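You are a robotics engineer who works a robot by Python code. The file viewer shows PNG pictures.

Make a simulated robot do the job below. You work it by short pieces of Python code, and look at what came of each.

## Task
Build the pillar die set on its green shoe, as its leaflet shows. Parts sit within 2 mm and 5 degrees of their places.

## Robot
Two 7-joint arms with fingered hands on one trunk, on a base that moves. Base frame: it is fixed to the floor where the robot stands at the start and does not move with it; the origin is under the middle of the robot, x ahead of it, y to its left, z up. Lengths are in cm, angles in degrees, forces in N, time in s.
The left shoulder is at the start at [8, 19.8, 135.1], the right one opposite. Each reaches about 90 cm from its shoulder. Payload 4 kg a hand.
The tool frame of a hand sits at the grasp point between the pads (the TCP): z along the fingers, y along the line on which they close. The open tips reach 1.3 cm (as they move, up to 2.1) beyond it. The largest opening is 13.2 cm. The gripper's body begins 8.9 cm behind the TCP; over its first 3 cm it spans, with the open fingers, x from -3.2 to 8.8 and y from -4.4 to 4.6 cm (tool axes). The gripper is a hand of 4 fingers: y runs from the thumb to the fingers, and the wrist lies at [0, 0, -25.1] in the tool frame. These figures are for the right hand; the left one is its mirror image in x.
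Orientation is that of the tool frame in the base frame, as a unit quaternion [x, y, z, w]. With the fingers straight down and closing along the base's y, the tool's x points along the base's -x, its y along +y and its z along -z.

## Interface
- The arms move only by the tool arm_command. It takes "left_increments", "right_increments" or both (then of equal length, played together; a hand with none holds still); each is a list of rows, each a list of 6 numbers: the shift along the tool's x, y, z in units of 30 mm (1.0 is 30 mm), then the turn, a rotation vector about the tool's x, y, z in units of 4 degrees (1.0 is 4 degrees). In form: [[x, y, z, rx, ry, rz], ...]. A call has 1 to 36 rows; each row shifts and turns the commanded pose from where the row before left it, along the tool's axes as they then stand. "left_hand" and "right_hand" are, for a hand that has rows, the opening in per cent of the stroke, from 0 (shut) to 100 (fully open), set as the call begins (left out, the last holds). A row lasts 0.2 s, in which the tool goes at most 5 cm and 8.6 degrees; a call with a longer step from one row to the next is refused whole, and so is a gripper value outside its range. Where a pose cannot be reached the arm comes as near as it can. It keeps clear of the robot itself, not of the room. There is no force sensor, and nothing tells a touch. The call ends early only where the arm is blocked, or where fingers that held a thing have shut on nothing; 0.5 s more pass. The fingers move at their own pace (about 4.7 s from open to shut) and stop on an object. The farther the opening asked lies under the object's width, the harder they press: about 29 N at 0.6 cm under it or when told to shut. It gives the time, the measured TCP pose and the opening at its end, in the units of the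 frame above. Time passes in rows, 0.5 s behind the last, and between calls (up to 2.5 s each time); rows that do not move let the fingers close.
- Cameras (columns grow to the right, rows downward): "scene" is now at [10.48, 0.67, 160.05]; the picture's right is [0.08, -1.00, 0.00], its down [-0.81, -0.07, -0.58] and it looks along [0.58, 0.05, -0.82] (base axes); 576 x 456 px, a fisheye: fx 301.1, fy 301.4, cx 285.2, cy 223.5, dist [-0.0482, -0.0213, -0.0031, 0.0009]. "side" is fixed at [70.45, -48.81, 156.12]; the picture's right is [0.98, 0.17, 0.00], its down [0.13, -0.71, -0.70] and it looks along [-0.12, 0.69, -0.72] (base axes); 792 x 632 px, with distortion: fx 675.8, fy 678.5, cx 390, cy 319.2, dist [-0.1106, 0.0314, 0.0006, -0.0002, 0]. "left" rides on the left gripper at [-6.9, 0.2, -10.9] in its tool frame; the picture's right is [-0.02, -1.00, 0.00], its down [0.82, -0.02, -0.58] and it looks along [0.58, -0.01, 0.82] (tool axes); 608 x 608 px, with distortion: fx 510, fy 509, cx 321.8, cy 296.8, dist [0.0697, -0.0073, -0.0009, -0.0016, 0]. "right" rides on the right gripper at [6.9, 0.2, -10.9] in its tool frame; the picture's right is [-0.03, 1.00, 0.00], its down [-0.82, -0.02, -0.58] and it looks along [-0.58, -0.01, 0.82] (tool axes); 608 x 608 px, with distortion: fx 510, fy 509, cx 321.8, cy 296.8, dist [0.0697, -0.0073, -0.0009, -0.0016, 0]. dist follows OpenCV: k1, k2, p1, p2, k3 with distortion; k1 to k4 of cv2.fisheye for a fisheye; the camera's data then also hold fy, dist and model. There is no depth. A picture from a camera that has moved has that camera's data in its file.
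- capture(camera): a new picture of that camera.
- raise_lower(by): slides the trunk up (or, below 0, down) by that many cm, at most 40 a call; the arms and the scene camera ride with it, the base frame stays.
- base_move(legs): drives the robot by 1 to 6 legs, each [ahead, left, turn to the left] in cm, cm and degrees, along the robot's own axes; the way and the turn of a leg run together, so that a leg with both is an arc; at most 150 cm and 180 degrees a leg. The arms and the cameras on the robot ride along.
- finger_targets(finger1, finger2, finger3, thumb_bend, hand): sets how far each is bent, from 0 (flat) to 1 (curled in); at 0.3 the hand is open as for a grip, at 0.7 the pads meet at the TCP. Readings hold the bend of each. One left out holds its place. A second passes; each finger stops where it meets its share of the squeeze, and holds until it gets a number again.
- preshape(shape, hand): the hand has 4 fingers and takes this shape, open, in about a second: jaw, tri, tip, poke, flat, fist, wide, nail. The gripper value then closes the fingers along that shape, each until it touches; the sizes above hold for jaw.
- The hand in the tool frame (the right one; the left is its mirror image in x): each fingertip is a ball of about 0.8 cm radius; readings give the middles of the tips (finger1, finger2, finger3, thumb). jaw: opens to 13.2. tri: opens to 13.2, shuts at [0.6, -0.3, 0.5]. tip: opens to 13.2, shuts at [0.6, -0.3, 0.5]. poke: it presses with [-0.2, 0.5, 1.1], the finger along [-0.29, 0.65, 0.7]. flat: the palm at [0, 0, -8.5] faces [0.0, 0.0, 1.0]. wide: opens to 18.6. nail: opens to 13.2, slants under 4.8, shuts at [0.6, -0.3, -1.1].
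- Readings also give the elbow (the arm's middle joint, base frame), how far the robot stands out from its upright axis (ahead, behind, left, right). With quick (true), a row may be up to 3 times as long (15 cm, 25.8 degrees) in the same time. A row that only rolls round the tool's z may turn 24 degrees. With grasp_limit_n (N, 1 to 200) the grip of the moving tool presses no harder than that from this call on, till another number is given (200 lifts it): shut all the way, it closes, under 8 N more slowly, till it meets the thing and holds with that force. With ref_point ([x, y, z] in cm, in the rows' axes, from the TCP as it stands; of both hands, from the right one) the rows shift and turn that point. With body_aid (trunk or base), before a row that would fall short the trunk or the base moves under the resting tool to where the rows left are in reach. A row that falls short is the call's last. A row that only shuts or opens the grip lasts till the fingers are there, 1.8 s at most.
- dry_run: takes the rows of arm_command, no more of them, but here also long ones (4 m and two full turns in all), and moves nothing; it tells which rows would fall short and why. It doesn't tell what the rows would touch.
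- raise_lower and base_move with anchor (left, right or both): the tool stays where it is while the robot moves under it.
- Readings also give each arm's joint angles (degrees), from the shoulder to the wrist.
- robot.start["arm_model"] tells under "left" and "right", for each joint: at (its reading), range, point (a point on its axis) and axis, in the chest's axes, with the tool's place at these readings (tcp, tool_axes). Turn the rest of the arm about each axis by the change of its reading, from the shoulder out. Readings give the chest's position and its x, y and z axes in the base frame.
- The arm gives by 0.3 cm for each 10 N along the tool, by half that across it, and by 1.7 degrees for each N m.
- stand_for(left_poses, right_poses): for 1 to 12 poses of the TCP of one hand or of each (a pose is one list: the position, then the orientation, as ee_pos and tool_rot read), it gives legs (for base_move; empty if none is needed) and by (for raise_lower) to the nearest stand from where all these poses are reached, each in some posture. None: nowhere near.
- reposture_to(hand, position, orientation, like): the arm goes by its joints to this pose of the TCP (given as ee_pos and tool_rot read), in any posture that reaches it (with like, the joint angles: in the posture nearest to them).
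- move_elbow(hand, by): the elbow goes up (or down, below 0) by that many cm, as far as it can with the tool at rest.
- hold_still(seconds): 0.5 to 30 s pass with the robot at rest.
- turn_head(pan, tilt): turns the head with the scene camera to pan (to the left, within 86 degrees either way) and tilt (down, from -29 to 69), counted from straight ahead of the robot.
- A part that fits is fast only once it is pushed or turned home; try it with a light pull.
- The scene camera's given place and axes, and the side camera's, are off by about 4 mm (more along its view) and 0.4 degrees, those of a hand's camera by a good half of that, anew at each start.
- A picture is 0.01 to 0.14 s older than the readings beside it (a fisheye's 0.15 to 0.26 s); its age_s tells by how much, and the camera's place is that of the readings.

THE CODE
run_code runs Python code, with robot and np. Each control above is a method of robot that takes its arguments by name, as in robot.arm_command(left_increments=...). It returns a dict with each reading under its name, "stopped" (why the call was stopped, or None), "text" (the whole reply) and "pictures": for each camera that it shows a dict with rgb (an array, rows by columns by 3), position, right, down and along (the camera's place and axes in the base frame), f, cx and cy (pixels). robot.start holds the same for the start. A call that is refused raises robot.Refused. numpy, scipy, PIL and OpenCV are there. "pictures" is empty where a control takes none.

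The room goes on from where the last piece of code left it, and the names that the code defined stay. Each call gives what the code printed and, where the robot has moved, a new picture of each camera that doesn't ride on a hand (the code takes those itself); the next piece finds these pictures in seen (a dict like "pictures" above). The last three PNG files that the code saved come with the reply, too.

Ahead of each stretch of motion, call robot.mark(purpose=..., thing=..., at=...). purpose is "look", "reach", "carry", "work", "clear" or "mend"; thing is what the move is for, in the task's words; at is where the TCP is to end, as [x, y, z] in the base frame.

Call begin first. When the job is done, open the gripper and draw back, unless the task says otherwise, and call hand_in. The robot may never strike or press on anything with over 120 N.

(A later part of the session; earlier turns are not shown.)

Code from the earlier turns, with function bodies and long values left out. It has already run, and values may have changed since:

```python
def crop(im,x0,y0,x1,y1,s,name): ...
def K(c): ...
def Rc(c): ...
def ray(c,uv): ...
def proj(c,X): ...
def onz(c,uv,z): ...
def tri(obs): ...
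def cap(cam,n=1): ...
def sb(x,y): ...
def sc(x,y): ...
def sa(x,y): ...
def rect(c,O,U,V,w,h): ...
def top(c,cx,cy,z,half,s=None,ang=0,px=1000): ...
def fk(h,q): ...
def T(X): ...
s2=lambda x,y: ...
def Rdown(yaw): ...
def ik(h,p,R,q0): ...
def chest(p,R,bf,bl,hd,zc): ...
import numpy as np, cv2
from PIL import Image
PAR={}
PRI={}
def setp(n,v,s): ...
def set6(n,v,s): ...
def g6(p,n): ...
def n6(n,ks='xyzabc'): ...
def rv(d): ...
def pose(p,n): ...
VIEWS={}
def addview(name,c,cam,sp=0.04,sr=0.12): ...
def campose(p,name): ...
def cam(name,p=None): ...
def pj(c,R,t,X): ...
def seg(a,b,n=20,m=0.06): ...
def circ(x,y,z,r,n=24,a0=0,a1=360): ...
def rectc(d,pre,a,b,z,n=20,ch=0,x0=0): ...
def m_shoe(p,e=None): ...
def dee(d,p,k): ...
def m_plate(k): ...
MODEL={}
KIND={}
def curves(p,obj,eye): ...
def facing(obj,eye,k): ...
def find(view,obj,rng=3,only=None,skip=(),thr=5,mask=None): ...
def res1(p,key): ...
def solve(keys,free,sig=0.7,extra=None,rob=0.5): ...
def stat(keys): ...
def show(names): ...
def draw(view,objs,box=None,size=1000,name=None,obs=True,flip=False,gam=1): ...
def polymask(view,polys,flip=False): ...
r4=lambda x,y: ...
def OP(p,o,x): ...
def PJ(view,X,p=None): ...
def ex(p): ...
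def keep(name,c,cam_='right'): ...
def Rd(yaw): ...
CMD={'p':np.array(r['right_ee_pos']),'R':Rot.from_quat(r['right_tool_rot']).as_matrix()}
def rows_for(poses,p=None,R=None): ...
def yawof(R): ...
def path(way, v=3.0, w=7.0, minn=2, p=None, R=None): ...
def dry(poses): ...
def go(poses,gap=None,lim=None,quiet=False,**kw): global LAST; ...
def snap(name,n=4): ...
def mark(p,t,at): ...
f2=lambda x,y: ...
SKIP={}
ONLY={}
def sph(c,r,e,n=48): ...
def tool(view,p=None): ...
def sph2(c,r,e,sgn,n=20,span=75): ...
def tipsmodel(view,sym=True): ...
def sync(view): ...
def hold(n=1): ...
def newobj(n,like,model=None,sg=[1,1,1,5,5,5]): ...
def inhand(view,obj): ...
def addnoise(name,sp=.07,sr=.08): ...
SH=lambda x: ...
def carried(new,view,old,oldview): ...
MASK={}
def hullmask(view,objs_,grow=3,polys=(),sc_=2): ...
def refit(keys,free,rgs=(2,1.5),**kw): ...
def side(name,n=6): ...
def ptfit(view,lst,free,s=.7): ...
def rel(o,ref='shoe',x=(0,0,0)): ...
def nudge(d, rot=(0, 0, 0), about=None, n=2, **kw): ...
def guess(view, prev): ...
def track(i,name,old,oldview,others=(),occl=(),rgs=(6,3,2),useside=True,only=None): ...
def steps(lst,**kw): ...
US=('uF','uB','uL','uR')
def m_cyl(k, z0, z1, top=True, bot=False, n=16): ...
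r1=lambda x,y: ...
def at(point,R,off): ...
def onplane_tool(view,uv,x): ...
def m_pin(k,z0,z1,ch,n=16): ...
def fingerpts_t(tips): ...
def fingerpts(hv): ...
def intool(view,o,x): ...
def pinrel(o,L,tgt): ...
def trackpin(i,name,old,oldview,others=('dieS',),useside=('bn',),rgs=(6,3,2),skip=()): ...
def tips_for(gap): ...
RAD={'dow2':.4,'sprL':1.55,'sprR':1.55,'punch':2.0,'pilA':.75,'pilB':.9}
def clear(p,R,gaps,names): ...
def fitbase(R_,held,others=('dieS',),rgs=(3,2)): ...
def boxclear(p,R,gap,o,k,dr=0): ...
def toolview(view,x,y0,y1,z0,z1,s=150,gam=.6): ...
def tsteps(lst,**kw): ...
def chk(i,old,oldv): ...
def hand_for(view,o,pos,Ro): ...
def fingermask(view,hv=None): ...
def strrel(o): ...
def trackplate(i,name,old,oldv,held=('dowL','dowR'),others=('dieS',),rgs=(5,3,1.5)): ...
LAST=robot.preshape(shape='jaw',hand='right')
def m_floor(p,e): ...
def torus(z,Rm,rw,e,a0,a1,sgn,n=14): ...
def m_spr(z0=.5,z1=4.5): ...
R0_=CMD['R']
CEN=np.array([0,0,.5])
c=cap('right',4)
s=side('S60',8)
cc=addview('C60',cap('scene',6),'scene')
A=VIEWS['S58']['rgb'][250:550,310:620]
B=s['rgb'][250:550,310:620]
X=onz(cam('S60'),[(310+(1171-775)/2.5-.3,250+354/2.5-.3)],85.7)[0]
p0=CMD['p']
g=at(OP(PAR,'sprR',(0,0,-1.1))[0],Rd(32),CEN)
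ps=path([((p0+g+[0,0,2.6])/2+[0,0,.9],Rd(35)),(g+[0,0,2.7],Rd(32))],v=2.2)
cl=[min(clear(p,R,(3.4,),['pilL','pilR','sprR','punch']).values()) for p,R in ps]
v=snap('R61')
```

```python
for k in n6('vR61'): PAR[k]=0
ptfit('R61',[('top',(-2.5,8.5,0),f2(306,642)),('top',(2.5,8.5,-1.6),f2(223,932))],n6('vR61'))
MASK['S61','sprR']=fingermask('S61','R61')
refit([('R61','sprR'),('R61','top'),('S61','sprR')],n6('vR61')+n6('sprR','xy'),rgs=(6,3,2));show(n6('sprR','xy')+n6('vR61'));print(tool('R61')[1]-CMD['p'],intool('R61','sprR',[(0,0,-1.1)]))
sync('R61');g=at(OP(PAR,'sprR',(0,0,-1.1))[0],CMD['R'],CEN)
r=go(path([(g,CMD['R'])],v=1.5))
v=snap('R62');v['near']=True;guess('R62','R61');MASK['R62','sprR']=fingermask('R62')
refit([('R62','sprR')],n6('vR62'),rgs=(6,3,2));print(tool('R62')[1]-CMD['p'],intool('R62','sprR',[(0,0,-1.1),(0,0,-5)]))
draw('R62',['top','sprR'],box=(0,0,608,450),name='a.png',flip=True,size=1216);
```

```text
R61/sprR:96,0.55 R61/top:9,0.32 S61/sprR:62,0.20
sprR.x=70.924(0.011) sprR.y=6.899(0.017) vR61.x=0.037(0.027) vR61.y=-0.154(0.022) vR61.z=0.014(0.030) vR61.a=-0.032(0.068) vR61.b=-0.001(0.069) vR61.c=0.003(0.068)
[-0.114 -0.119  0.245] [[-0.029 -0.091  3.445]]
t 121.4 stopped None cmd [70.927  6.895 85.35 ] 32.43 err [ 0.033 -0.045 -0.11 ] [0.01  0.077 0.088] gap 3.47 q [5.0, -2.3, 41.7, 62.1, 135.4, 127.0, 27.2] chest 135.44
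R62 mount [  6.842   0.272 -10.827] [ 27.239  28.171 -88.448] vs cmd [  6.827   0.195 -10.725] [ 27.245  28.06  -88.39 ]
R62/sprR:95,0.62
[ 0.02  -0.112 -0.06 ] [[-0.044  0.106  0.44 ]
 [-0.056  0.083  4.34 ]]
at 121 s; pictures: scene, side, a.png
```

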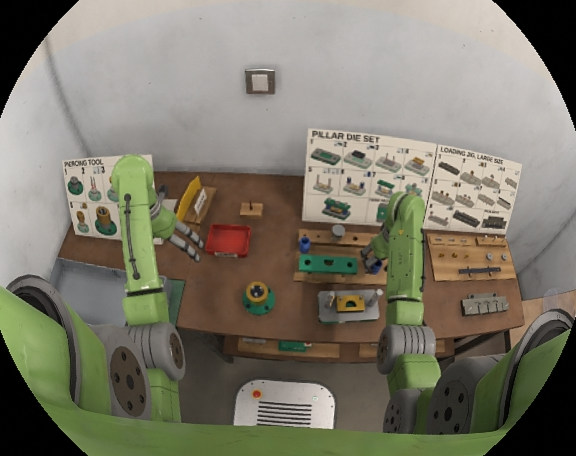

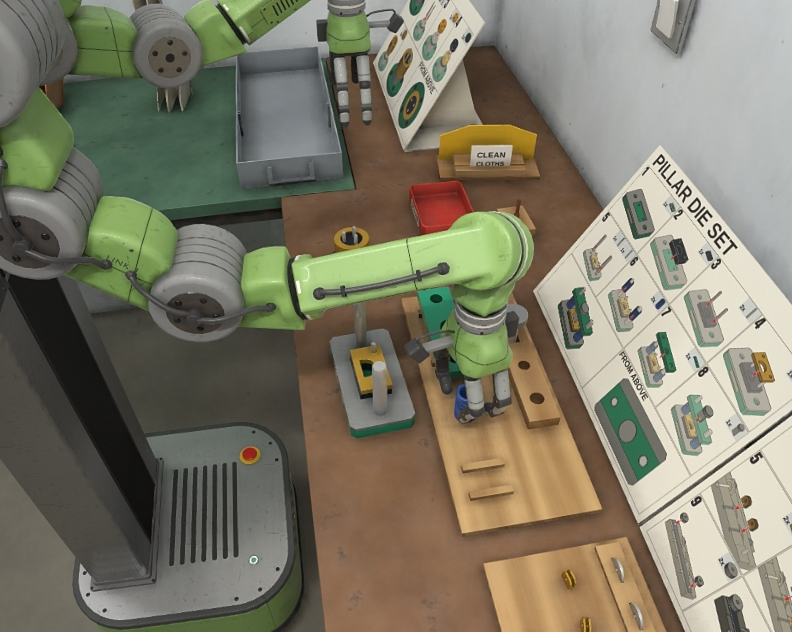

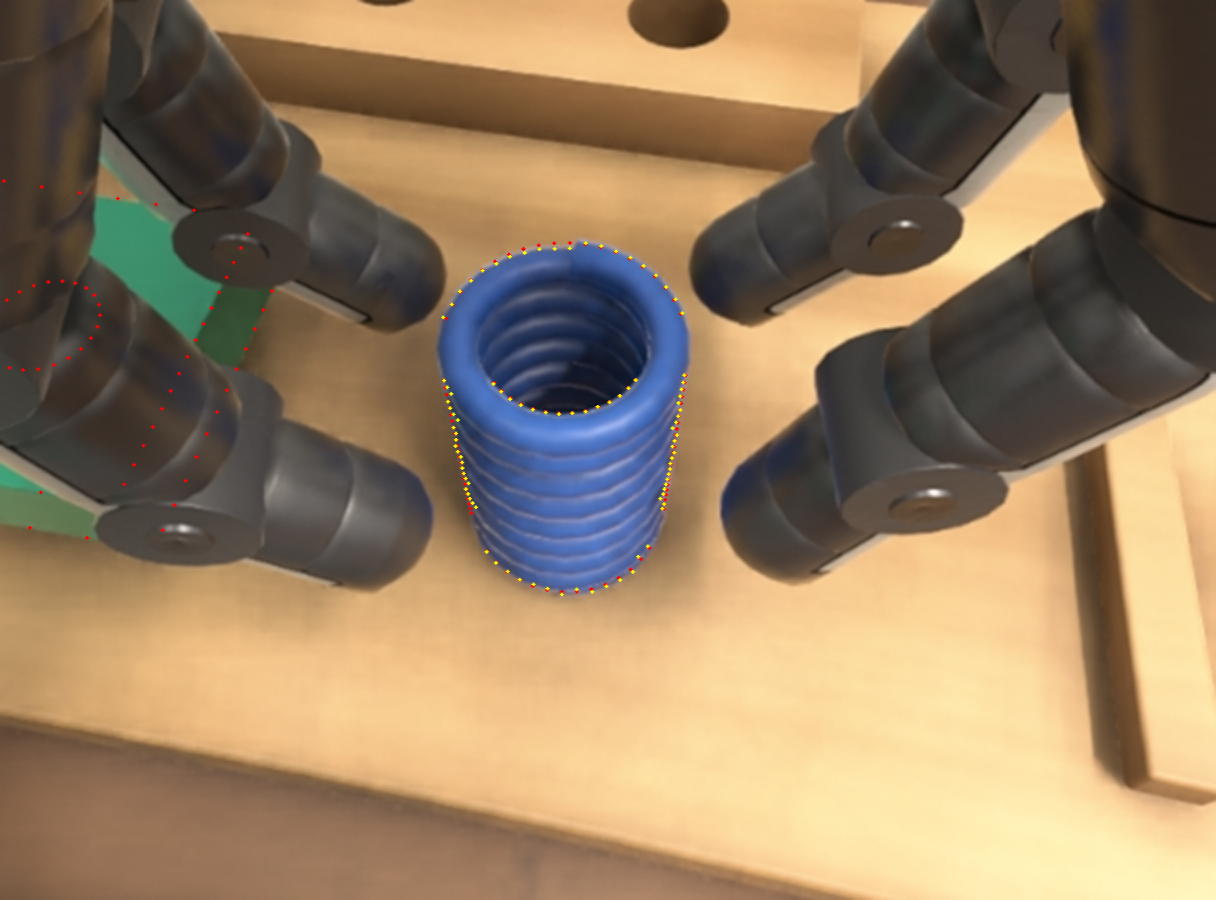

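```python
r=go(hold(1),gap=0,lim=6);print(r['right_fingertips'],r['right_bend'])
v=snap('R63');v['near']=True;guess('R63','R62');side('S63',8)
carried('spr63','R63','sprR','R62');MASK['R63','spr63']=fingermask('R63');PRI['spr63.z']=(PAR['spr63.z'],.05)
draw('R63',['spr63'],box=(0,0,608,450),name='a.png',flip=True,size=1216);
```

```text
t 123.5 stopped None cmd [70.927  6.895 85.35 ] 32.43 err [ 0.013 -0.035 -0.16 ] [0.01  0.077 0.088] gap 0.67 q [5.0, -2.4, 41.6, 62.2, 135.4, 126.9, 27.3] chest 135.44
[[1.74, 0.92, 0.53], [-1.81, 1.23, 0.44], [-1.86, -0.99, 0.43], [1.92, -0.81, 0.38]] [0.69, 0.68, 0.69, 0.69]
R63 mount [  6.842   0.272 -10.837] [ 27.231  28.174 -88.412] vs cmd [  6.839   0.214 -10.685] [ 27.237  28.064 -88.354]
at 124 s; pictures: scene, side, a.png
```

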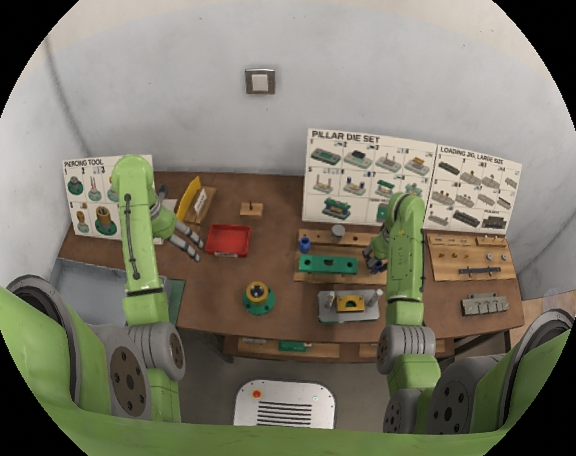

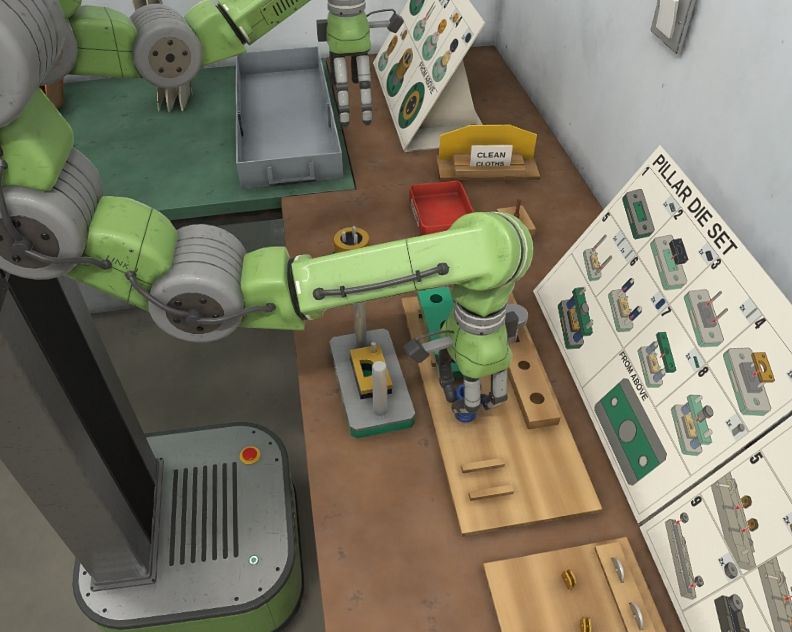

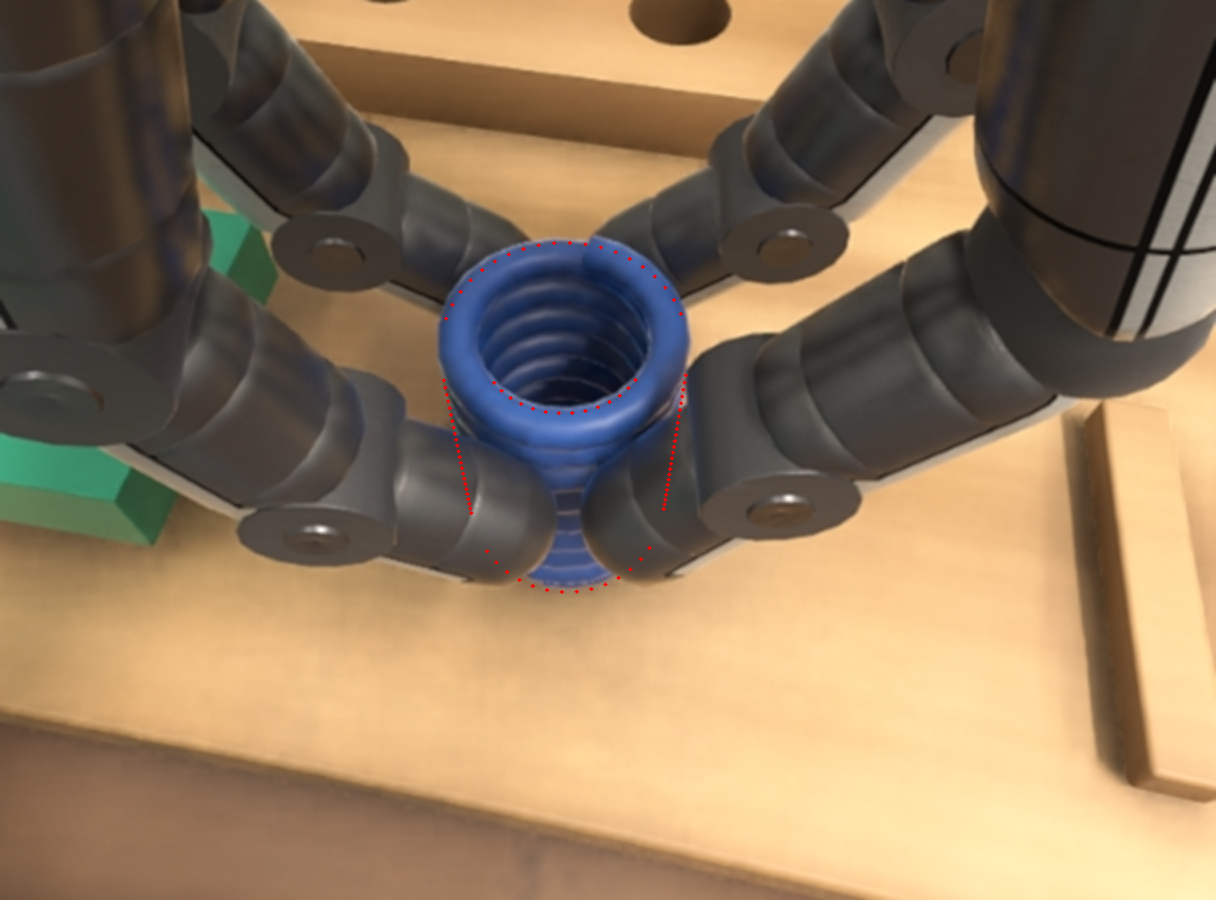

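```python
refit([('R63','spr63')],n6('spr63','xyzab'),rgs=(3,2));print(intool('R63','spr63',[(0,0,0),(0,0,-5)]))
sync('R62');p0=CMD['p'];R0_=CMD['R']
tgt=g6(PAR,'pilR')[:3];off=intool('R63','spr63',[(0,0,-5)])[0]
g=at(tgt+[0,0,1.0],Rd(32),off);mark('carry','first spring',g-[0,0,10.2])
ps=path([(p0+[0,0,2.5],R0_),(np.r_[(p0[:2]*.65+g[:2]*.35),95],Rd(32)),(g+[2.2,.4,1.0],Rd(32)),(g,Rd(32))],v=2.2);print(len(ps));dry(ps)
print(np.array([p+R@off-tgt for p,R in ps]).round(1))
r=go(ps);print(r['right_fingertips'])
v=snap('R64');v['near']=True;side('S64',10)
carried('spr64','R64','spr63','R63')
ks=fitbase('R64',['spr64','dowL','dowR','pilL','pilR'],others=('strS',),rgs=(5,3,2));carried('spr64','R64','spr63','R63')
draw('R64',['spr64','strS','shoe','pilR'],box=(0,0,608,450),name='a.png',flip=True,size=1216);draw('S64',['spr64','pilR'],name='b.png',size=1000);
```

```text
R63/spr63:26,0.25
[[-0.133  0.113 -0.641]
 [-0.123  0.044  4.359]]
11
every row is in reach
right fingertips at the last pose, as now bent (base frame): [[57.3, 4.8, 96.1], [60.3, 6.8, 96.2], [61.5, 5.0, 96.2], [58.2, 3.2, 96.2]]
[[11.5  2.1 -9.7]
 [11.5  2.1 -8.2]
 [11.2  2.  -6.1]
 [10.2  1.9 -4.1]
 [ 8.9  1.6 -2.2]
 [ 7.5  1.4 -0.7]
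 [ 5.9  1.1  0.5]
 [ 4.   0.7  1.6]
 [ 2.   0.4  2. ]
 [ 0.6  0.1  1.4]
 [-0.   0.   1. ]]
t 126.1 stopped None cmd [59.464  4.695 96.659] 32.0 err [-0.084  0.295 -0.109] [-0.22  -0.063 -0.204] gap 0.54 q [2.6, -39.0, 77.6, 77.7, 111.5, 157.5, 6.7] chest 135.41
[[1.74, 0.92, 0.53], [-1.81, 1.23, 0.44], [-1.83, -0.88, 0.49], [1.92, -0.68, 0.39]]
R64 mount [  6.972   0.119 -11.073] [ 27.312  28.051 -88.215] vs cmd [  6.874   0.48  -10.971] [ 27.055  28.229 -88.353]
R64/shoe:43,0.11 R64/strS:76,0.14
at 126 s; pictures: scene, side, a.png, b.png
```

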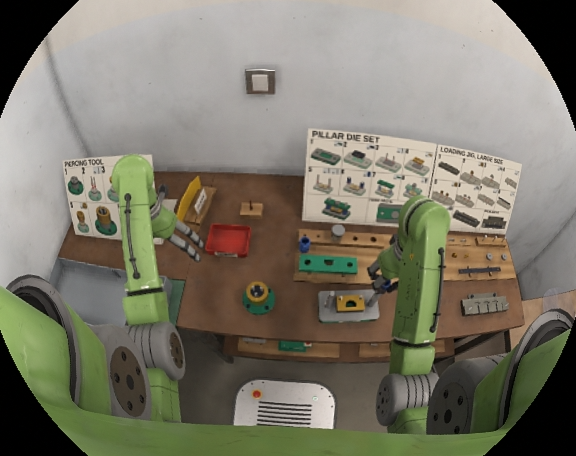

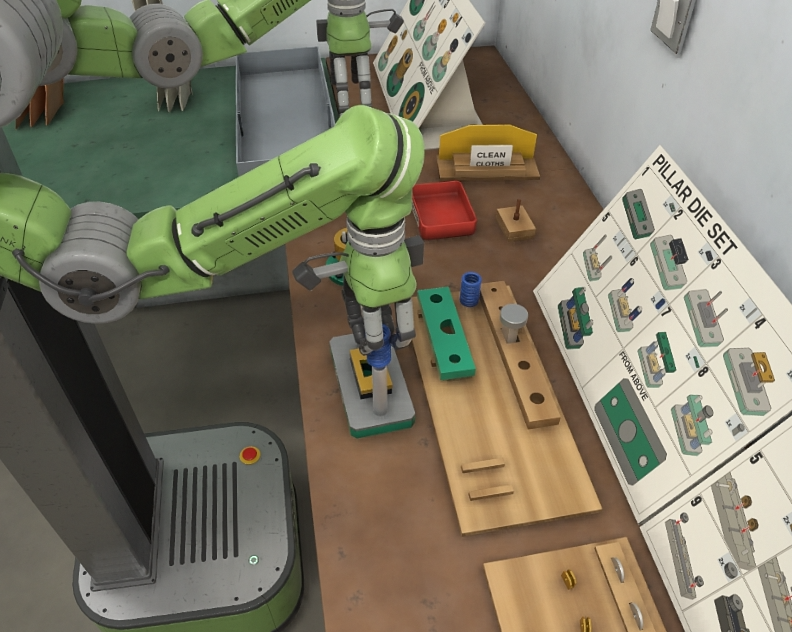

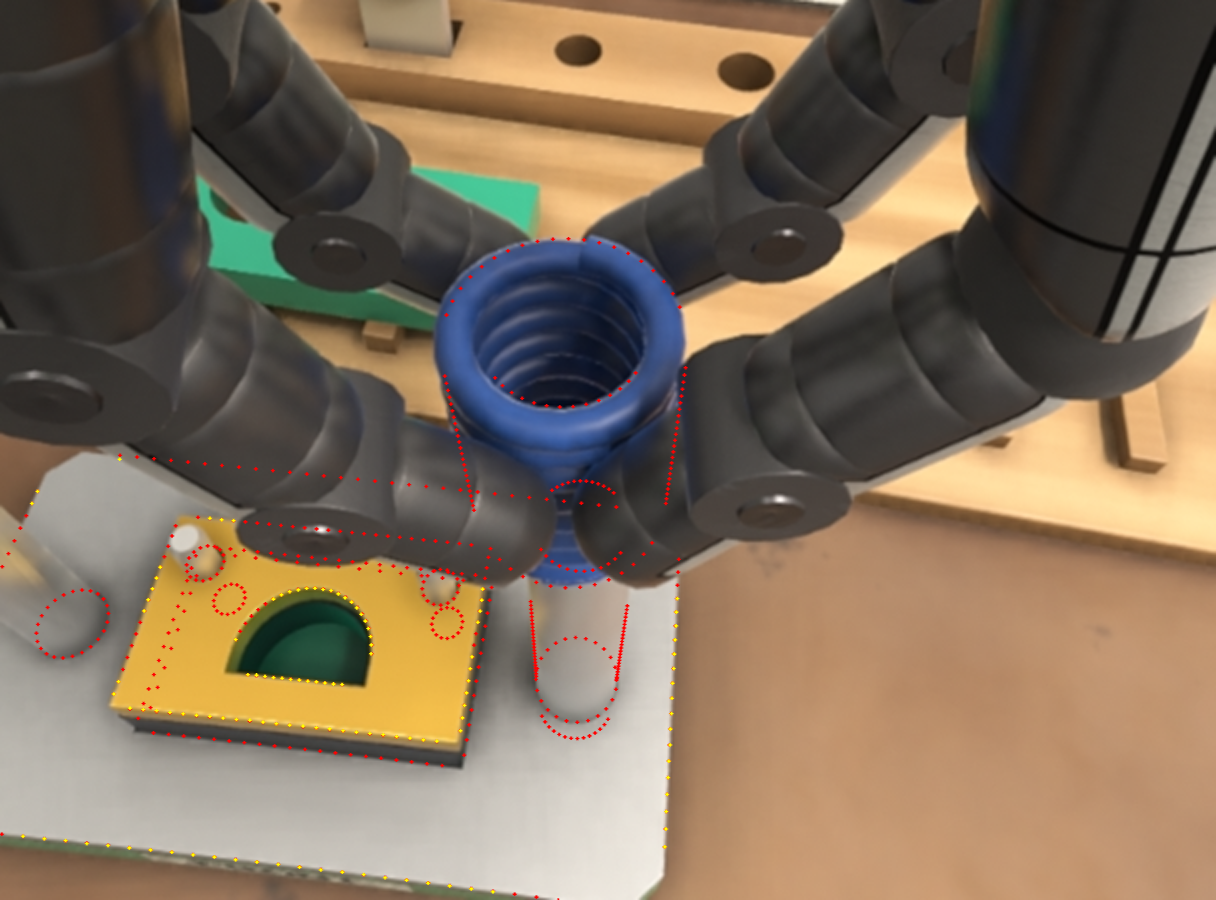

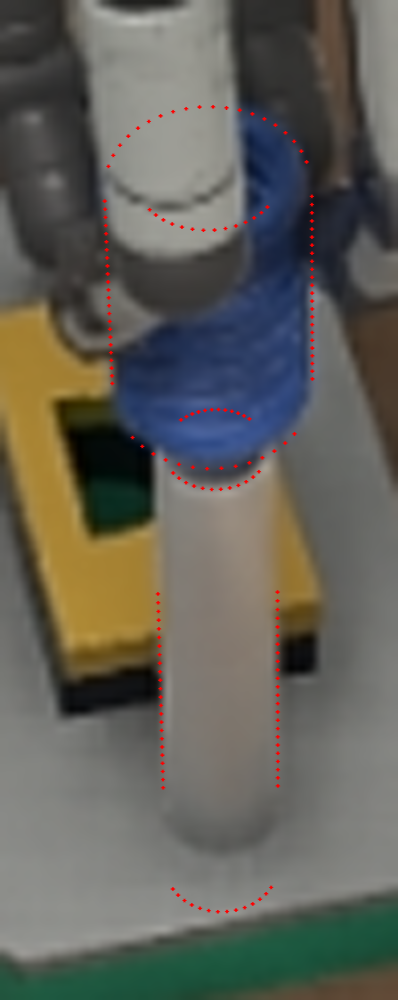

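```python
def sprmasks(R_,S_,o):
    m=np.zeros((608,608),np.uint8)
    for q in([(380,745),(535,760),(535,930),(380,930)],[(600,760),(760,700),(760,930),(600,930)]): cv2.fillPoly(m,[np.array([f2(*u) for u in q]).round().astype(np.int32)],1)
    MASK[R_,o]=m>0;ONLY[R_,o]=('tf','ti','bn')
    im=VIEWS[S_]['rgb'].astype(int);blue=((im[...,2]-im[...,0])>30).astype(np.uint8)
    MASK[S_,o]=(cv2.dilate(blue,np.ones((3,3),np.uint8))==0)|(np.arange(632)[:,None]<PJ(S_,OP(PAR,o,(0,0,-3.2)))[0,1]);ONLY[S_,o]=('bn','s1','s2')
def fitspr(i,ks):
    R_,S_,o='R%d'%i,'S%d'%i,'spr%d'%i
    sprmasks(R_,S_,o);PRI[o+'.z']=(PAR[o+'.z'],.04)
    refit(ks+[(R_,o),(S_,o)],n6('v'+R_)+n6(o,'xyzab'),rgs=(2.5,1.5))
    e,rot=pinrel(o,5,tgt);print(e,rot,intool(R_,o,[(0,0,0),(0,0,-5)]),tool(R_)[1]-CMD['p'])
    draw(R_,[o],name='a.png',flip=True,size=800);draw(S_,[o],name='b.png',size=600);return e,rot
# pillar tops from the side picture
for o in('pilL','pilR'):
    MODEL[o]=m_pin('A' if o=='pilL' else 'B',.6,8.6,.18,24);ONLY['S60',o]=('s1','s2','tf');PRI[o+'.z']=(PAR['shoe.z']+9.2,.01)
def pinned(o,x): return lambda p:(OP(p,o,(0,0,-10.1))[0,:2]-OP(p,'shoe',x)[0,:2])/.015
ONLY['R64','pilR']=('s1','s2');MASK['R64','pilR']=hullmask('R64',['spr64'])|fingermask('R64')
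refit([('S60','pilR'),('R64','pilR')],n6('pilR','xyzab'),extra=pinned('pilR',(0,-6.2,0)));refit([('S60','pilL')],n6('pilL','xyzab'),extra=pinned('pilL',(0,6.2,0)));print(rel('pilL')[0],rel('pilR')[0])
e,rot=fitspr(64,ks)
```

```text
S60/pilR:54,0.10 R64/pilR:21,0.14
S60/pilL:55,0.10
[-0.015  6.2    9.2  ] [-0.014 -6.184  9.201]
R64/shoe:42,0.09 R64/strS:75,0.13 R64/spr64:35,0.35 S64/spr64:18,0.24
[0.02  0.289 0.95 ] [ 0.849  0.712 -0.   ] [[-0.085  0.174 -0.707]
 [-0.142  0.12   4.293]] [-0.083  0.22  -0.116]
at 126 s; pictures: a.png, b.png
```

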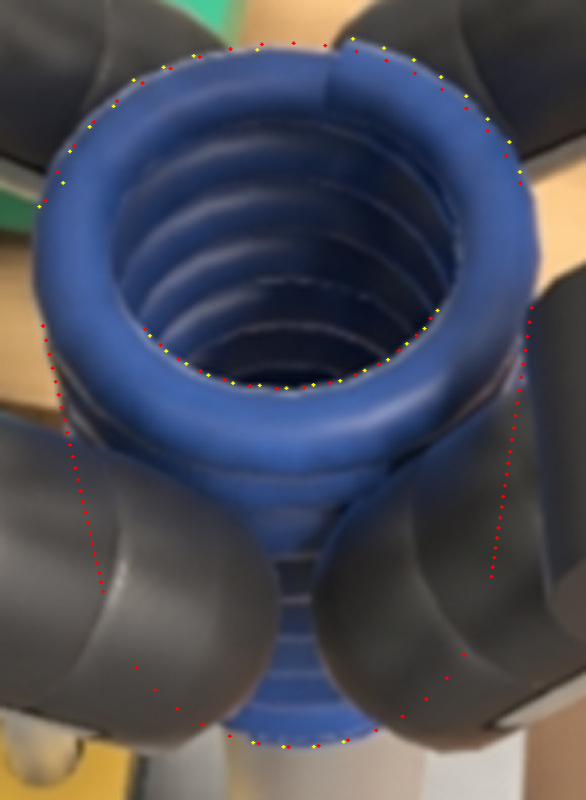

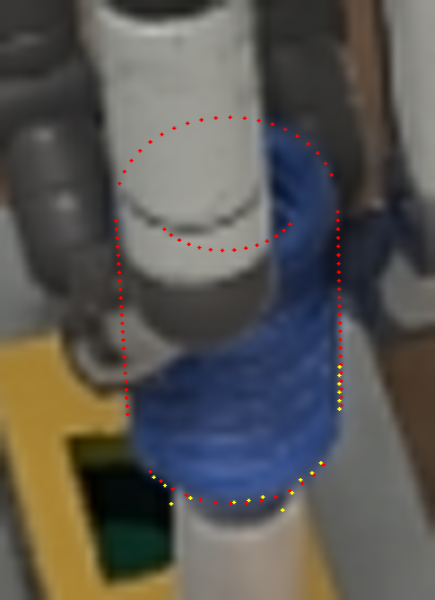

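```python
tgt=g6(PAR,'pilR')[:3]
def trackspr(i,old,held=('dowL','dowR','pilL','pilR')):
    R_='R%d'%i;v=snap(R_);v['near']=True;side('S%d'%i,10);guess(R_,None);o='spr%d'%i
    carried(o,R_,'spr%d'%old,'R%d'%old);ks=fitbase(R_,[o]+list(held),others=('strS',),rgs=(5,3,2));carried(o,R_,'spr%d'%old,'R%d'%old)
    return fitspr(i,ks)
sync('R64')
nudge((-.04,-.26,-.72),rot=(.4,.35,0),about=OP(PAR,'spr64',(0,0,-5))[0],n=3)
e,rot=trackspr(65,64)
```

```text
t 127.1 stopped None cmd [59.485  4.645 95.822] 31.86 err [-0.025  0.025  0.028] [ 0.349 -0.06   0.081] gap 0.54 q [3.6, -39.7, 77.7, 76.2, 116.6, 152.2, 10.6] chest 135.83
R65 mount [  6.926   0.1   -10.904] [ 27.264  28.085 -88.387] vs cmd [  6.979   0.074 -10.904] [ 27.669  28.043 -88.348]
R65/shoe:44,0.11 R65/strS:71,0.17
R65/shoe:44,0.09 R65/strS:71,0.18 R65/spr65:34,0.31 S65/spr65:21,0.10
[-0.063 -0.02   0.267] [ 0.174  0.706 -0.   ] [[-0.036  0.174 -0.804]
 [-0.11   0.121  4.195]] [-0.017 -0.055 -0.033]
at 127 s; pictures: scene, side, a.png, b.png
```

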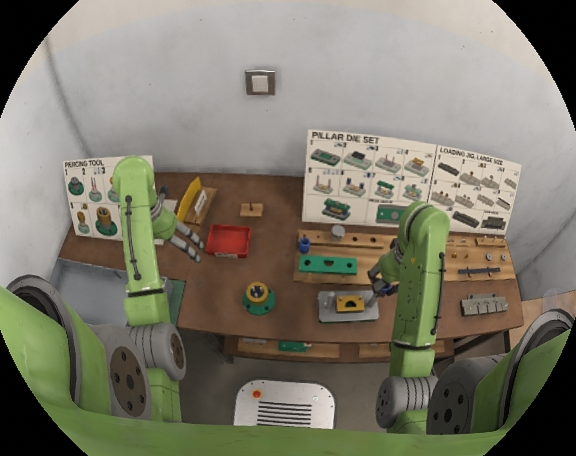

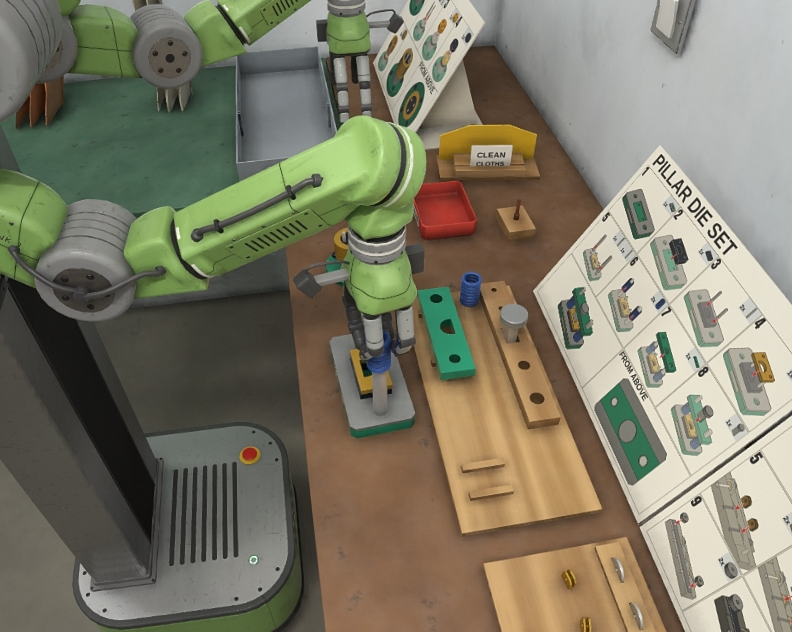

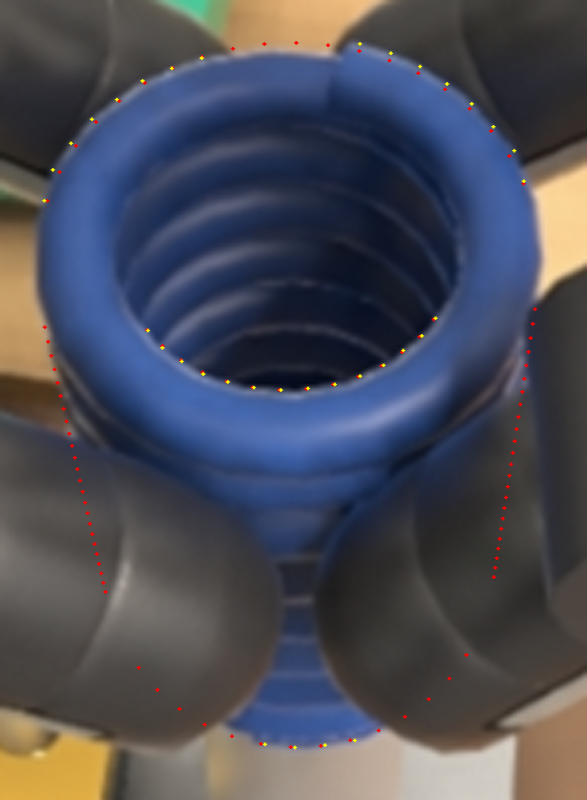

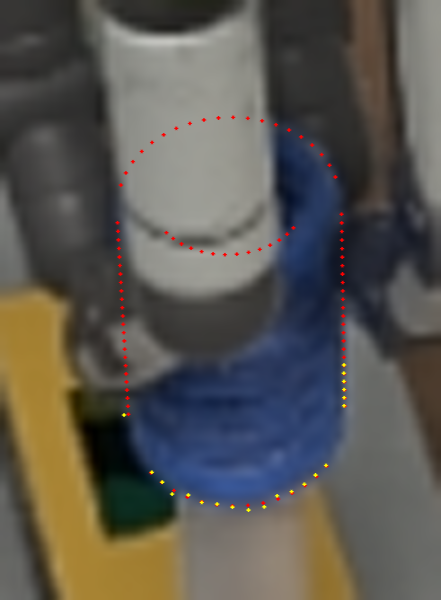

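```python
steps([(.06,.02,-.2),(0,0,-.25),(0,0,-.4),(.02,0,-.7),(0,0,-1.0),(0,0,-1.1),(0,0,-1.0),(0,0,-.7)])
e,rot=trackspr(66,65)
draw('R66',['spr66','strS','shoe','pilR'],box=(0,0,608,450),name='a.png',flip=True,size=1216);
```

```text
t 129.2 stopped None cmd [59.551  4.695 90.472] 31.86 err [ 0.009 -0.055  0.148] [ 0.349 -0.06   0.081] gap 0.58 q [3.5, -33.9, 62.7, 80.8, 125.1, 141.6, 19.1] chest 135.83
R66 mount [  7.022   0.265 -10.743] [ 27.397  28.08  -88.329] vs cmd [  7.089   0.154 -10.863] [ 27.802  28.038 -88.29 ]
R66/shoe:34,0.10 R66/strS:45,0.17
R66/shoe:34,0.12 R66/strS:45,0.19 R66/spr66:33,0.34 S66/spr66:19,0.13
[-0.01  -0.038 -5.034] [-0.169  0.8    0.   ] [[ 0.008  0.133 -0.862]
 [-0.068  0.107  4.137]] [-0.004 -0.072 -0.042]
at 129 s; pictures: scene, side, b.png, a.png
```

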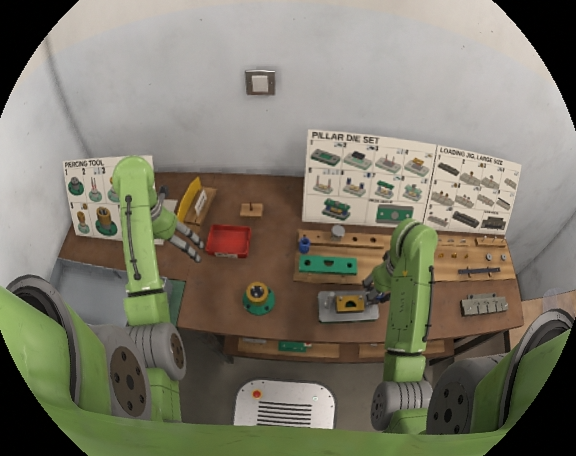

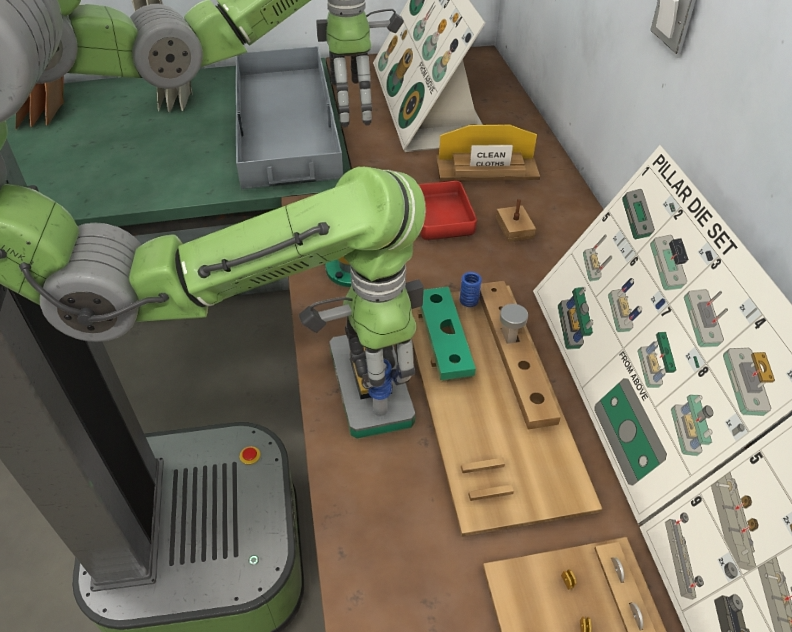

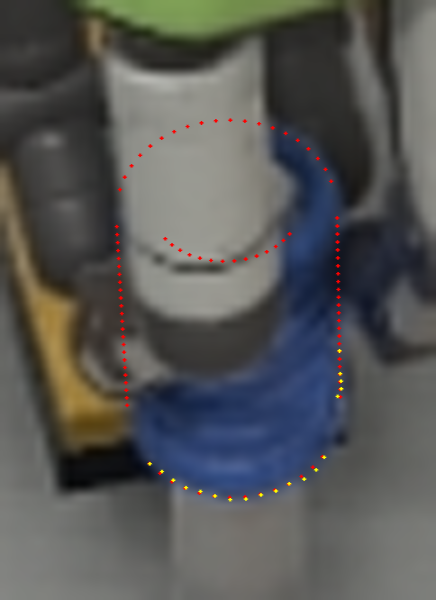

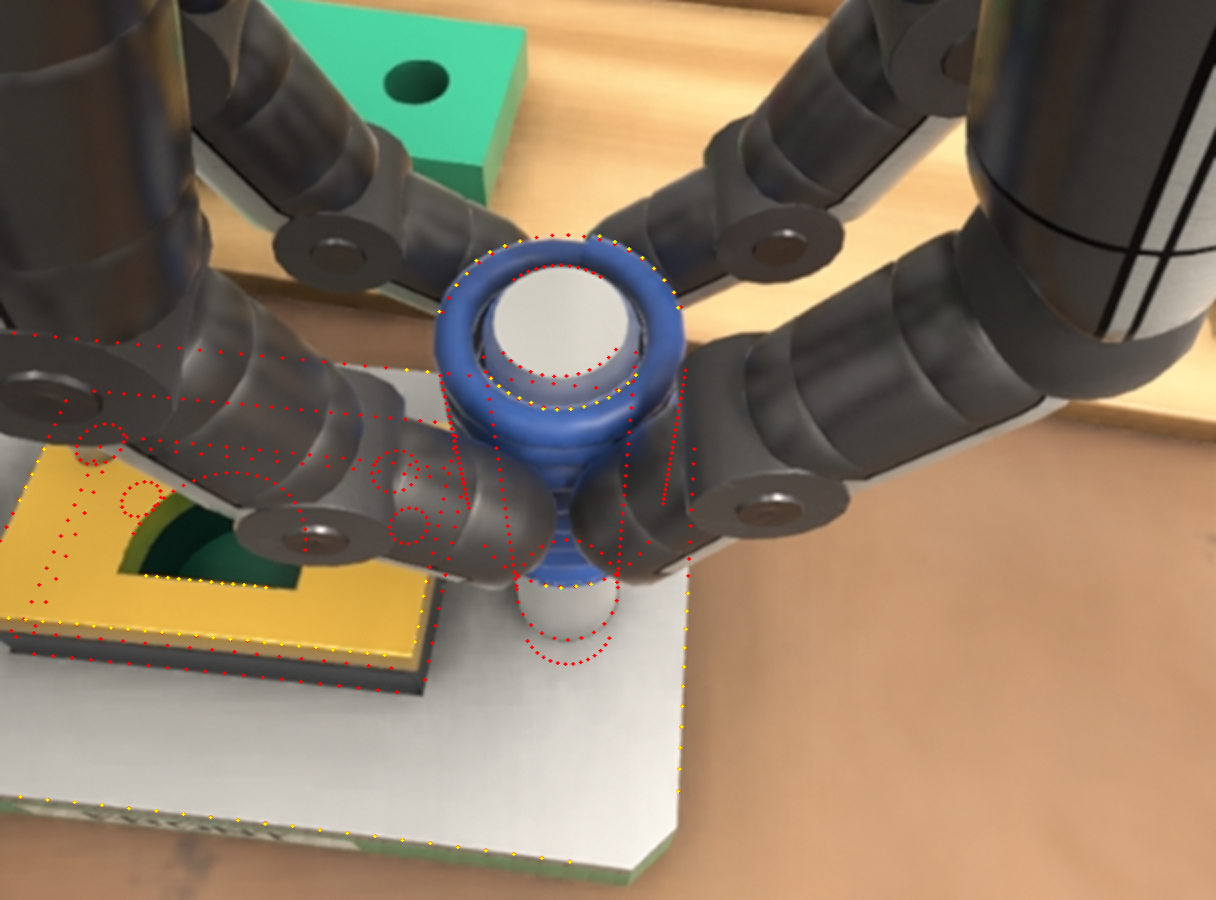

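```python
import inspect
RAD['dowR']=.4;RAD['dowL']=.4
print(LAST['right_finger_gap'])
p=CMD['p']+[0,0,-4.25]
for g in [2.0,2.4,2.6,3.0,3.4]:
    print(g,clear(p,CMD['R'],[g],['dowR','pilR']),boxclear(p,CMD['R'],g,'strS',KIND['strS']))
print({k:v for k,v in LAST.items() if 'tip' in k or 'finger' in k})
```

```text
0.58
2.0 {'dowR': 0.13, 'pilR': 0.63, 'leaf': 25.2} [1.038 0.847 3.458 3.919]
2.4 {'dowR': -0.0, 'pilR': 0.78, 'leaf': 25.17} [0.956 0.814 3.641 4.105]
2.6 {'dowR': -0.08, 'pilR': 0.85, 'leaf': 25.15} [0.922 0.806 3.733 4.198]
3.0 {'dowR': -0.23, 'pilR': 1.01, 'leaf': 25.11} [0.869 0.804 3.918 4.385]
3.4 {'dowR': -0.38, 'pilR': 1.16, 'leaf': 25.07} [0.838 0.804 4.105 4.573]
{'left_finger_gap': 13.2, 'left_fingertips': [[-1.73, 7.39, 0.44], [1.76, 7.38, 0.53], [1.82, -7.42, 0.56], [-1.78, -7.44, 0.48]], 'right_finger_gap': 0.58, 'right_fingertips': [[1.74, 0.92, 0.53], [-1.81, 1.23, 0.44], [-1.83, -0.88, 0.49], [1.92, -0.68, 0.39]]}
at 129 s; pictures: none, as the robot has not moved
```

```python
c=np.array([tgt[0],tgt[1],0.]);ps=[]
zs=np.cumsum([.6,.9,.9,.8,.5,.3,.15]);ys=np.array([2,5,8,11,13.5,14,14])
for z,y in zip(zs,ys):
    Q=rv([0,0,-y]);ps.append((c+Q@(CMD['p']-c)+[0,0,-z],Q@CMD['R']))
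for g in [.6,2.0,2.6,3.0]:
    print(g,clear(*ps[-1],[g],['dowR','pilR','pilL']),boxclear(*ps[-1],g,'strS',KIND['strS']))
mark('carry','first spring',ps[-1][0])
go(ps)
e,rot=trackspr(67,66)
```

```text
0.6 {'dowR': 1.06, 'pilR': 0.21, 'pilL': 6.38, 'leaf': 25.55} [1.244 1.456 3.261 2.923]
2.0 {'dowR': 0.66, 'pilR': 0.63, 'pilL': 6.18, 'leaf': 25.53} [0.974 1.08  3.899 3.548]
2.6 {'dowR': 0.47, 'pilR': 0.85, 'pilL': 6.09, 'leaf': 25.52} [0.931 0.976 4.177 3.822]
3.0 {'dowR': 0.34, 'pilR': 1.01, 'pilL': 6.03, 'leaf': 25.51} [0.927 0.932 4.363 4.006]
t 130.8 stopped None cmd [59.522  4.692 86.322] 17.86 err [-0.012 -0.032  0.018] [ 0.161 -0.009 -0.024] gap 0.58 q [3.5, -29.5, 52.4, 83.5, 129.4, 135.8, 37.4] chest 135.18
R67 mount [  6.792   0.15  -10.974] [ 27.306  28.006 -88.244] vs cmd [  6.825   0.097 -10.985] [ 27.464  27.944 -88.303]
R67/shoe:25,0.12 R67/strS:38,0.39
R67/shoe:25,0.08 R67/strS:38,0.35 R67/spr67:25,0.44 S67/spr67:16,0.18
[ 0.074 -0.078 -9.124] [ 0.872  1.744 -0.   ] [[ 0.03   0.173 -0.895]
 [-0.165  0.09   4.101]] [ 0.006 -0.071 -0.016]
at 131 s; pictures: scene, side, a.png, b.png
```

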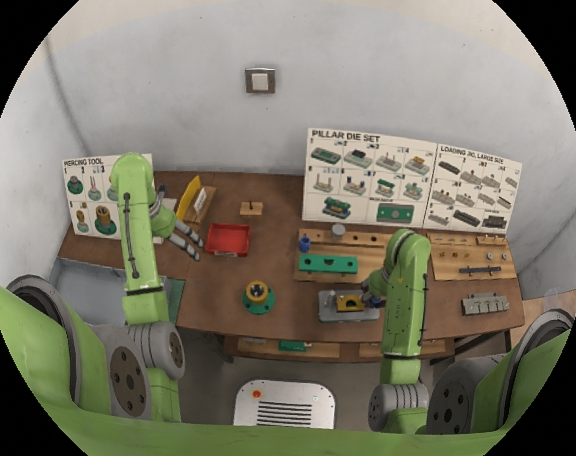

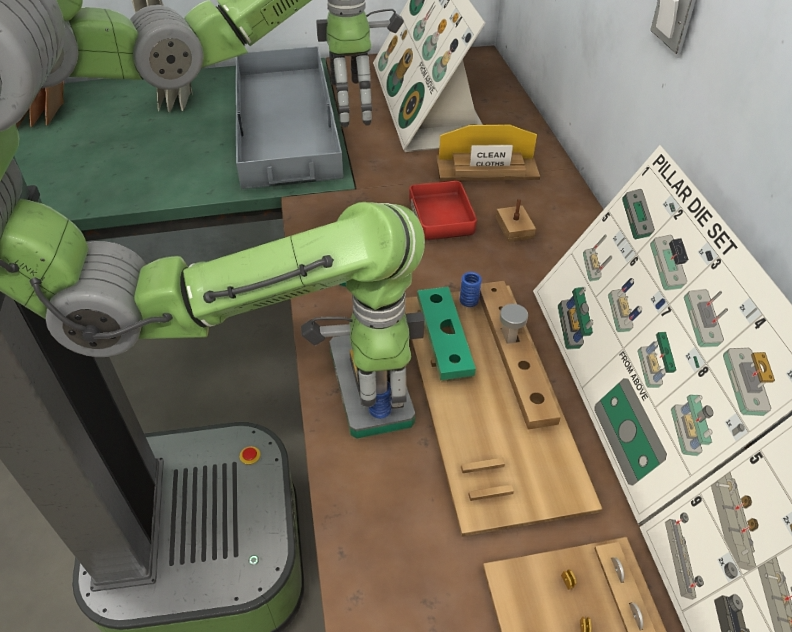

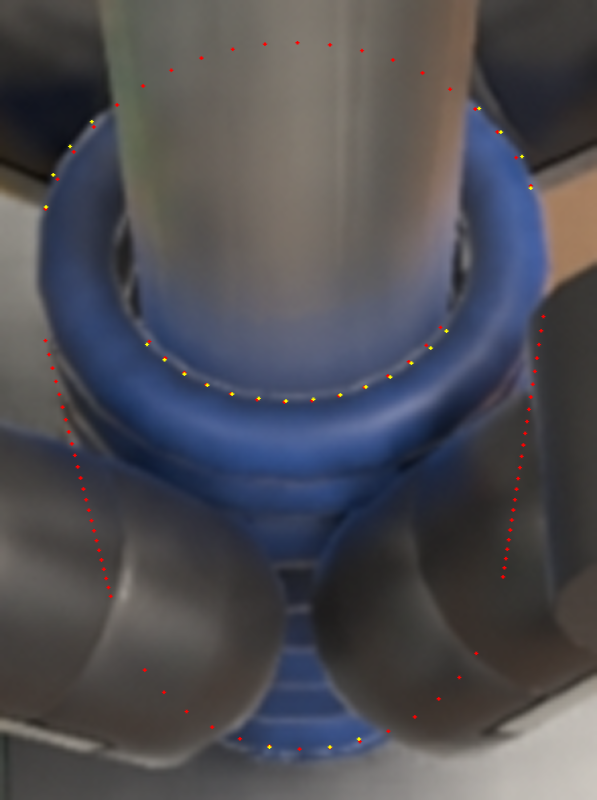

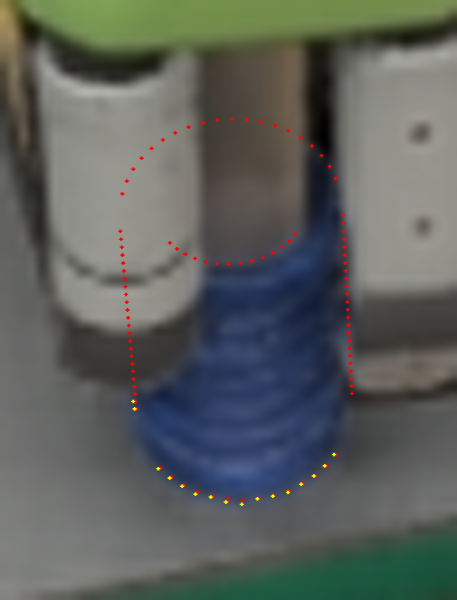

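```python
draw('S67',['sprL','top','punch'],name='a.png',size=900)
Rg=Rd(30);pg=at(OP(PAR,'sprL',(0,0,-1.1))[0],Rg,CEN);print(pg)
p0=CMD['p']+[0,0,-.06]
ps=path([(p0+[0,0,4],CMD['R']),(p0+[0,0,7.6],CMD['R']),(p0+[1.5,3.5,9.3],Rd(20)),(pg+[-1,-2.5,8],Rd(29)),(pg+[0,0,5],Rg),(pg+[0,0,2.7],Rg)],p=p0,v=2.6)
for p,R in ps: print(p,clear(p,R,[2.6,3.4],['pilR','pilL','punch','sprL']))
dry(ps)
```

```text
[69.334 29.2   85.373]
[59.522  4.692 87.071] {'pilR': 0.85, 'pilL': 5.98, 'punch': 17.25, 'sprL': 19.85, 'leaf': 25.88}
[59.522  4.692 88.891] {'pilR': 0.85, 'pilL': 6.25, 'punch': 17.46, 'sprL': 20.21, 'leaf': 26.79}
[59.522  4.692 91.524] {'pilR': 0.85, 'pilL': 6.97, 'punch': 18.06, 'sprL': 20.9, 'leaf': 28.11}
[59.524  4.695 93.912] {'pilR': 1.83, 'pilL': 7.78, 'punch': 18.8, 'sprL': 21.77, 'leaf': 29.3}
[60.33   6.56  95.241] {'pilR': 2.54, 'pilL': 7.28, 'punch': 17.61, 'sprL': 20.59, 'leaf': 28.81}
[61.378  9.052 95.557] {'pilR': 2.92, 'pilL': 6.23, 'punch': 15.71, 'sprL': 18.44, 'leaf': 27.38}
[62.333 11.406 95.5  ] {'pilR': 4.0, 'pilL': 5.52, 'punch': 13.96, 'sprL': 16.22, 'leaf': 25.84}
[63.317 13.875 95.376] {'pilR': 5.97, 'pilL': 5.58, 'punch': 12.33, 'sprL': 13.96, 'leaf': 24.21}
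[64.308 16.396 95.183] {'pilR': 8.33, 'pilL': 6.47, 'punch': 10.79, 'sprL': 11.78, 'leaf': 22.52}
[65.287 18.903 94.918] {'pilR': 10.81, 'pilL': 7.99, 'punch': 9.05, 'sprL': 9.79, 'leaf': 20.82}
[66.231 21.331 94.579] {'pilR': 13.26, 'pilL': 9.79, 'punch': 7.67, 'sprL': 8.14, 'leaf': 19.13}
[67.121 23.617 94.164] {'pilR': 15.51, 'pilL': 11.45, 'punch': 6.76, 'sprL': 6.97, 'leaf': 17.49}
[67.936 25.695 93.67 ] {'pilR': 17.55, 'pilL': 13.0, 'punch': 6.31, 'sprL': 6.33, 'leaf': 15.94}
[68.707 27.632 92.832] {'pilR': 19.3, 'pilL': 14.57, 'punch': 6.08, 'sprL': 5.49, 'leaf': 14.3}
[69.323 29.17  90.664] {'pilR': 20.43, 'pilL': 15.77, 'punch': 5.41, 'sprL': 3.49, 'leaf': 12.25}
[69.334 29.2   88.938] {'pilR': 20.23, 'pilL': 15.76, 'punch': 4.35, 'sprL': 1.89, 'leaf': 11.37}
[69.334 29.2   88.073] {'pilR': 20.17, 'pilL': 15.7, 'punch': 3.92, 'sprL': 1.15, 'leaf': 10.93}
every row is in reach
right fingertips at the last pose, as now bent (base frame): [[67.3, 29.2, 87.7], [70.3, 31.2, 87.9], [71.3, 29.3, 87.8], [68.0, 27.7, 87.8]]
at 131 s; pictures: scene, side, a.png
```

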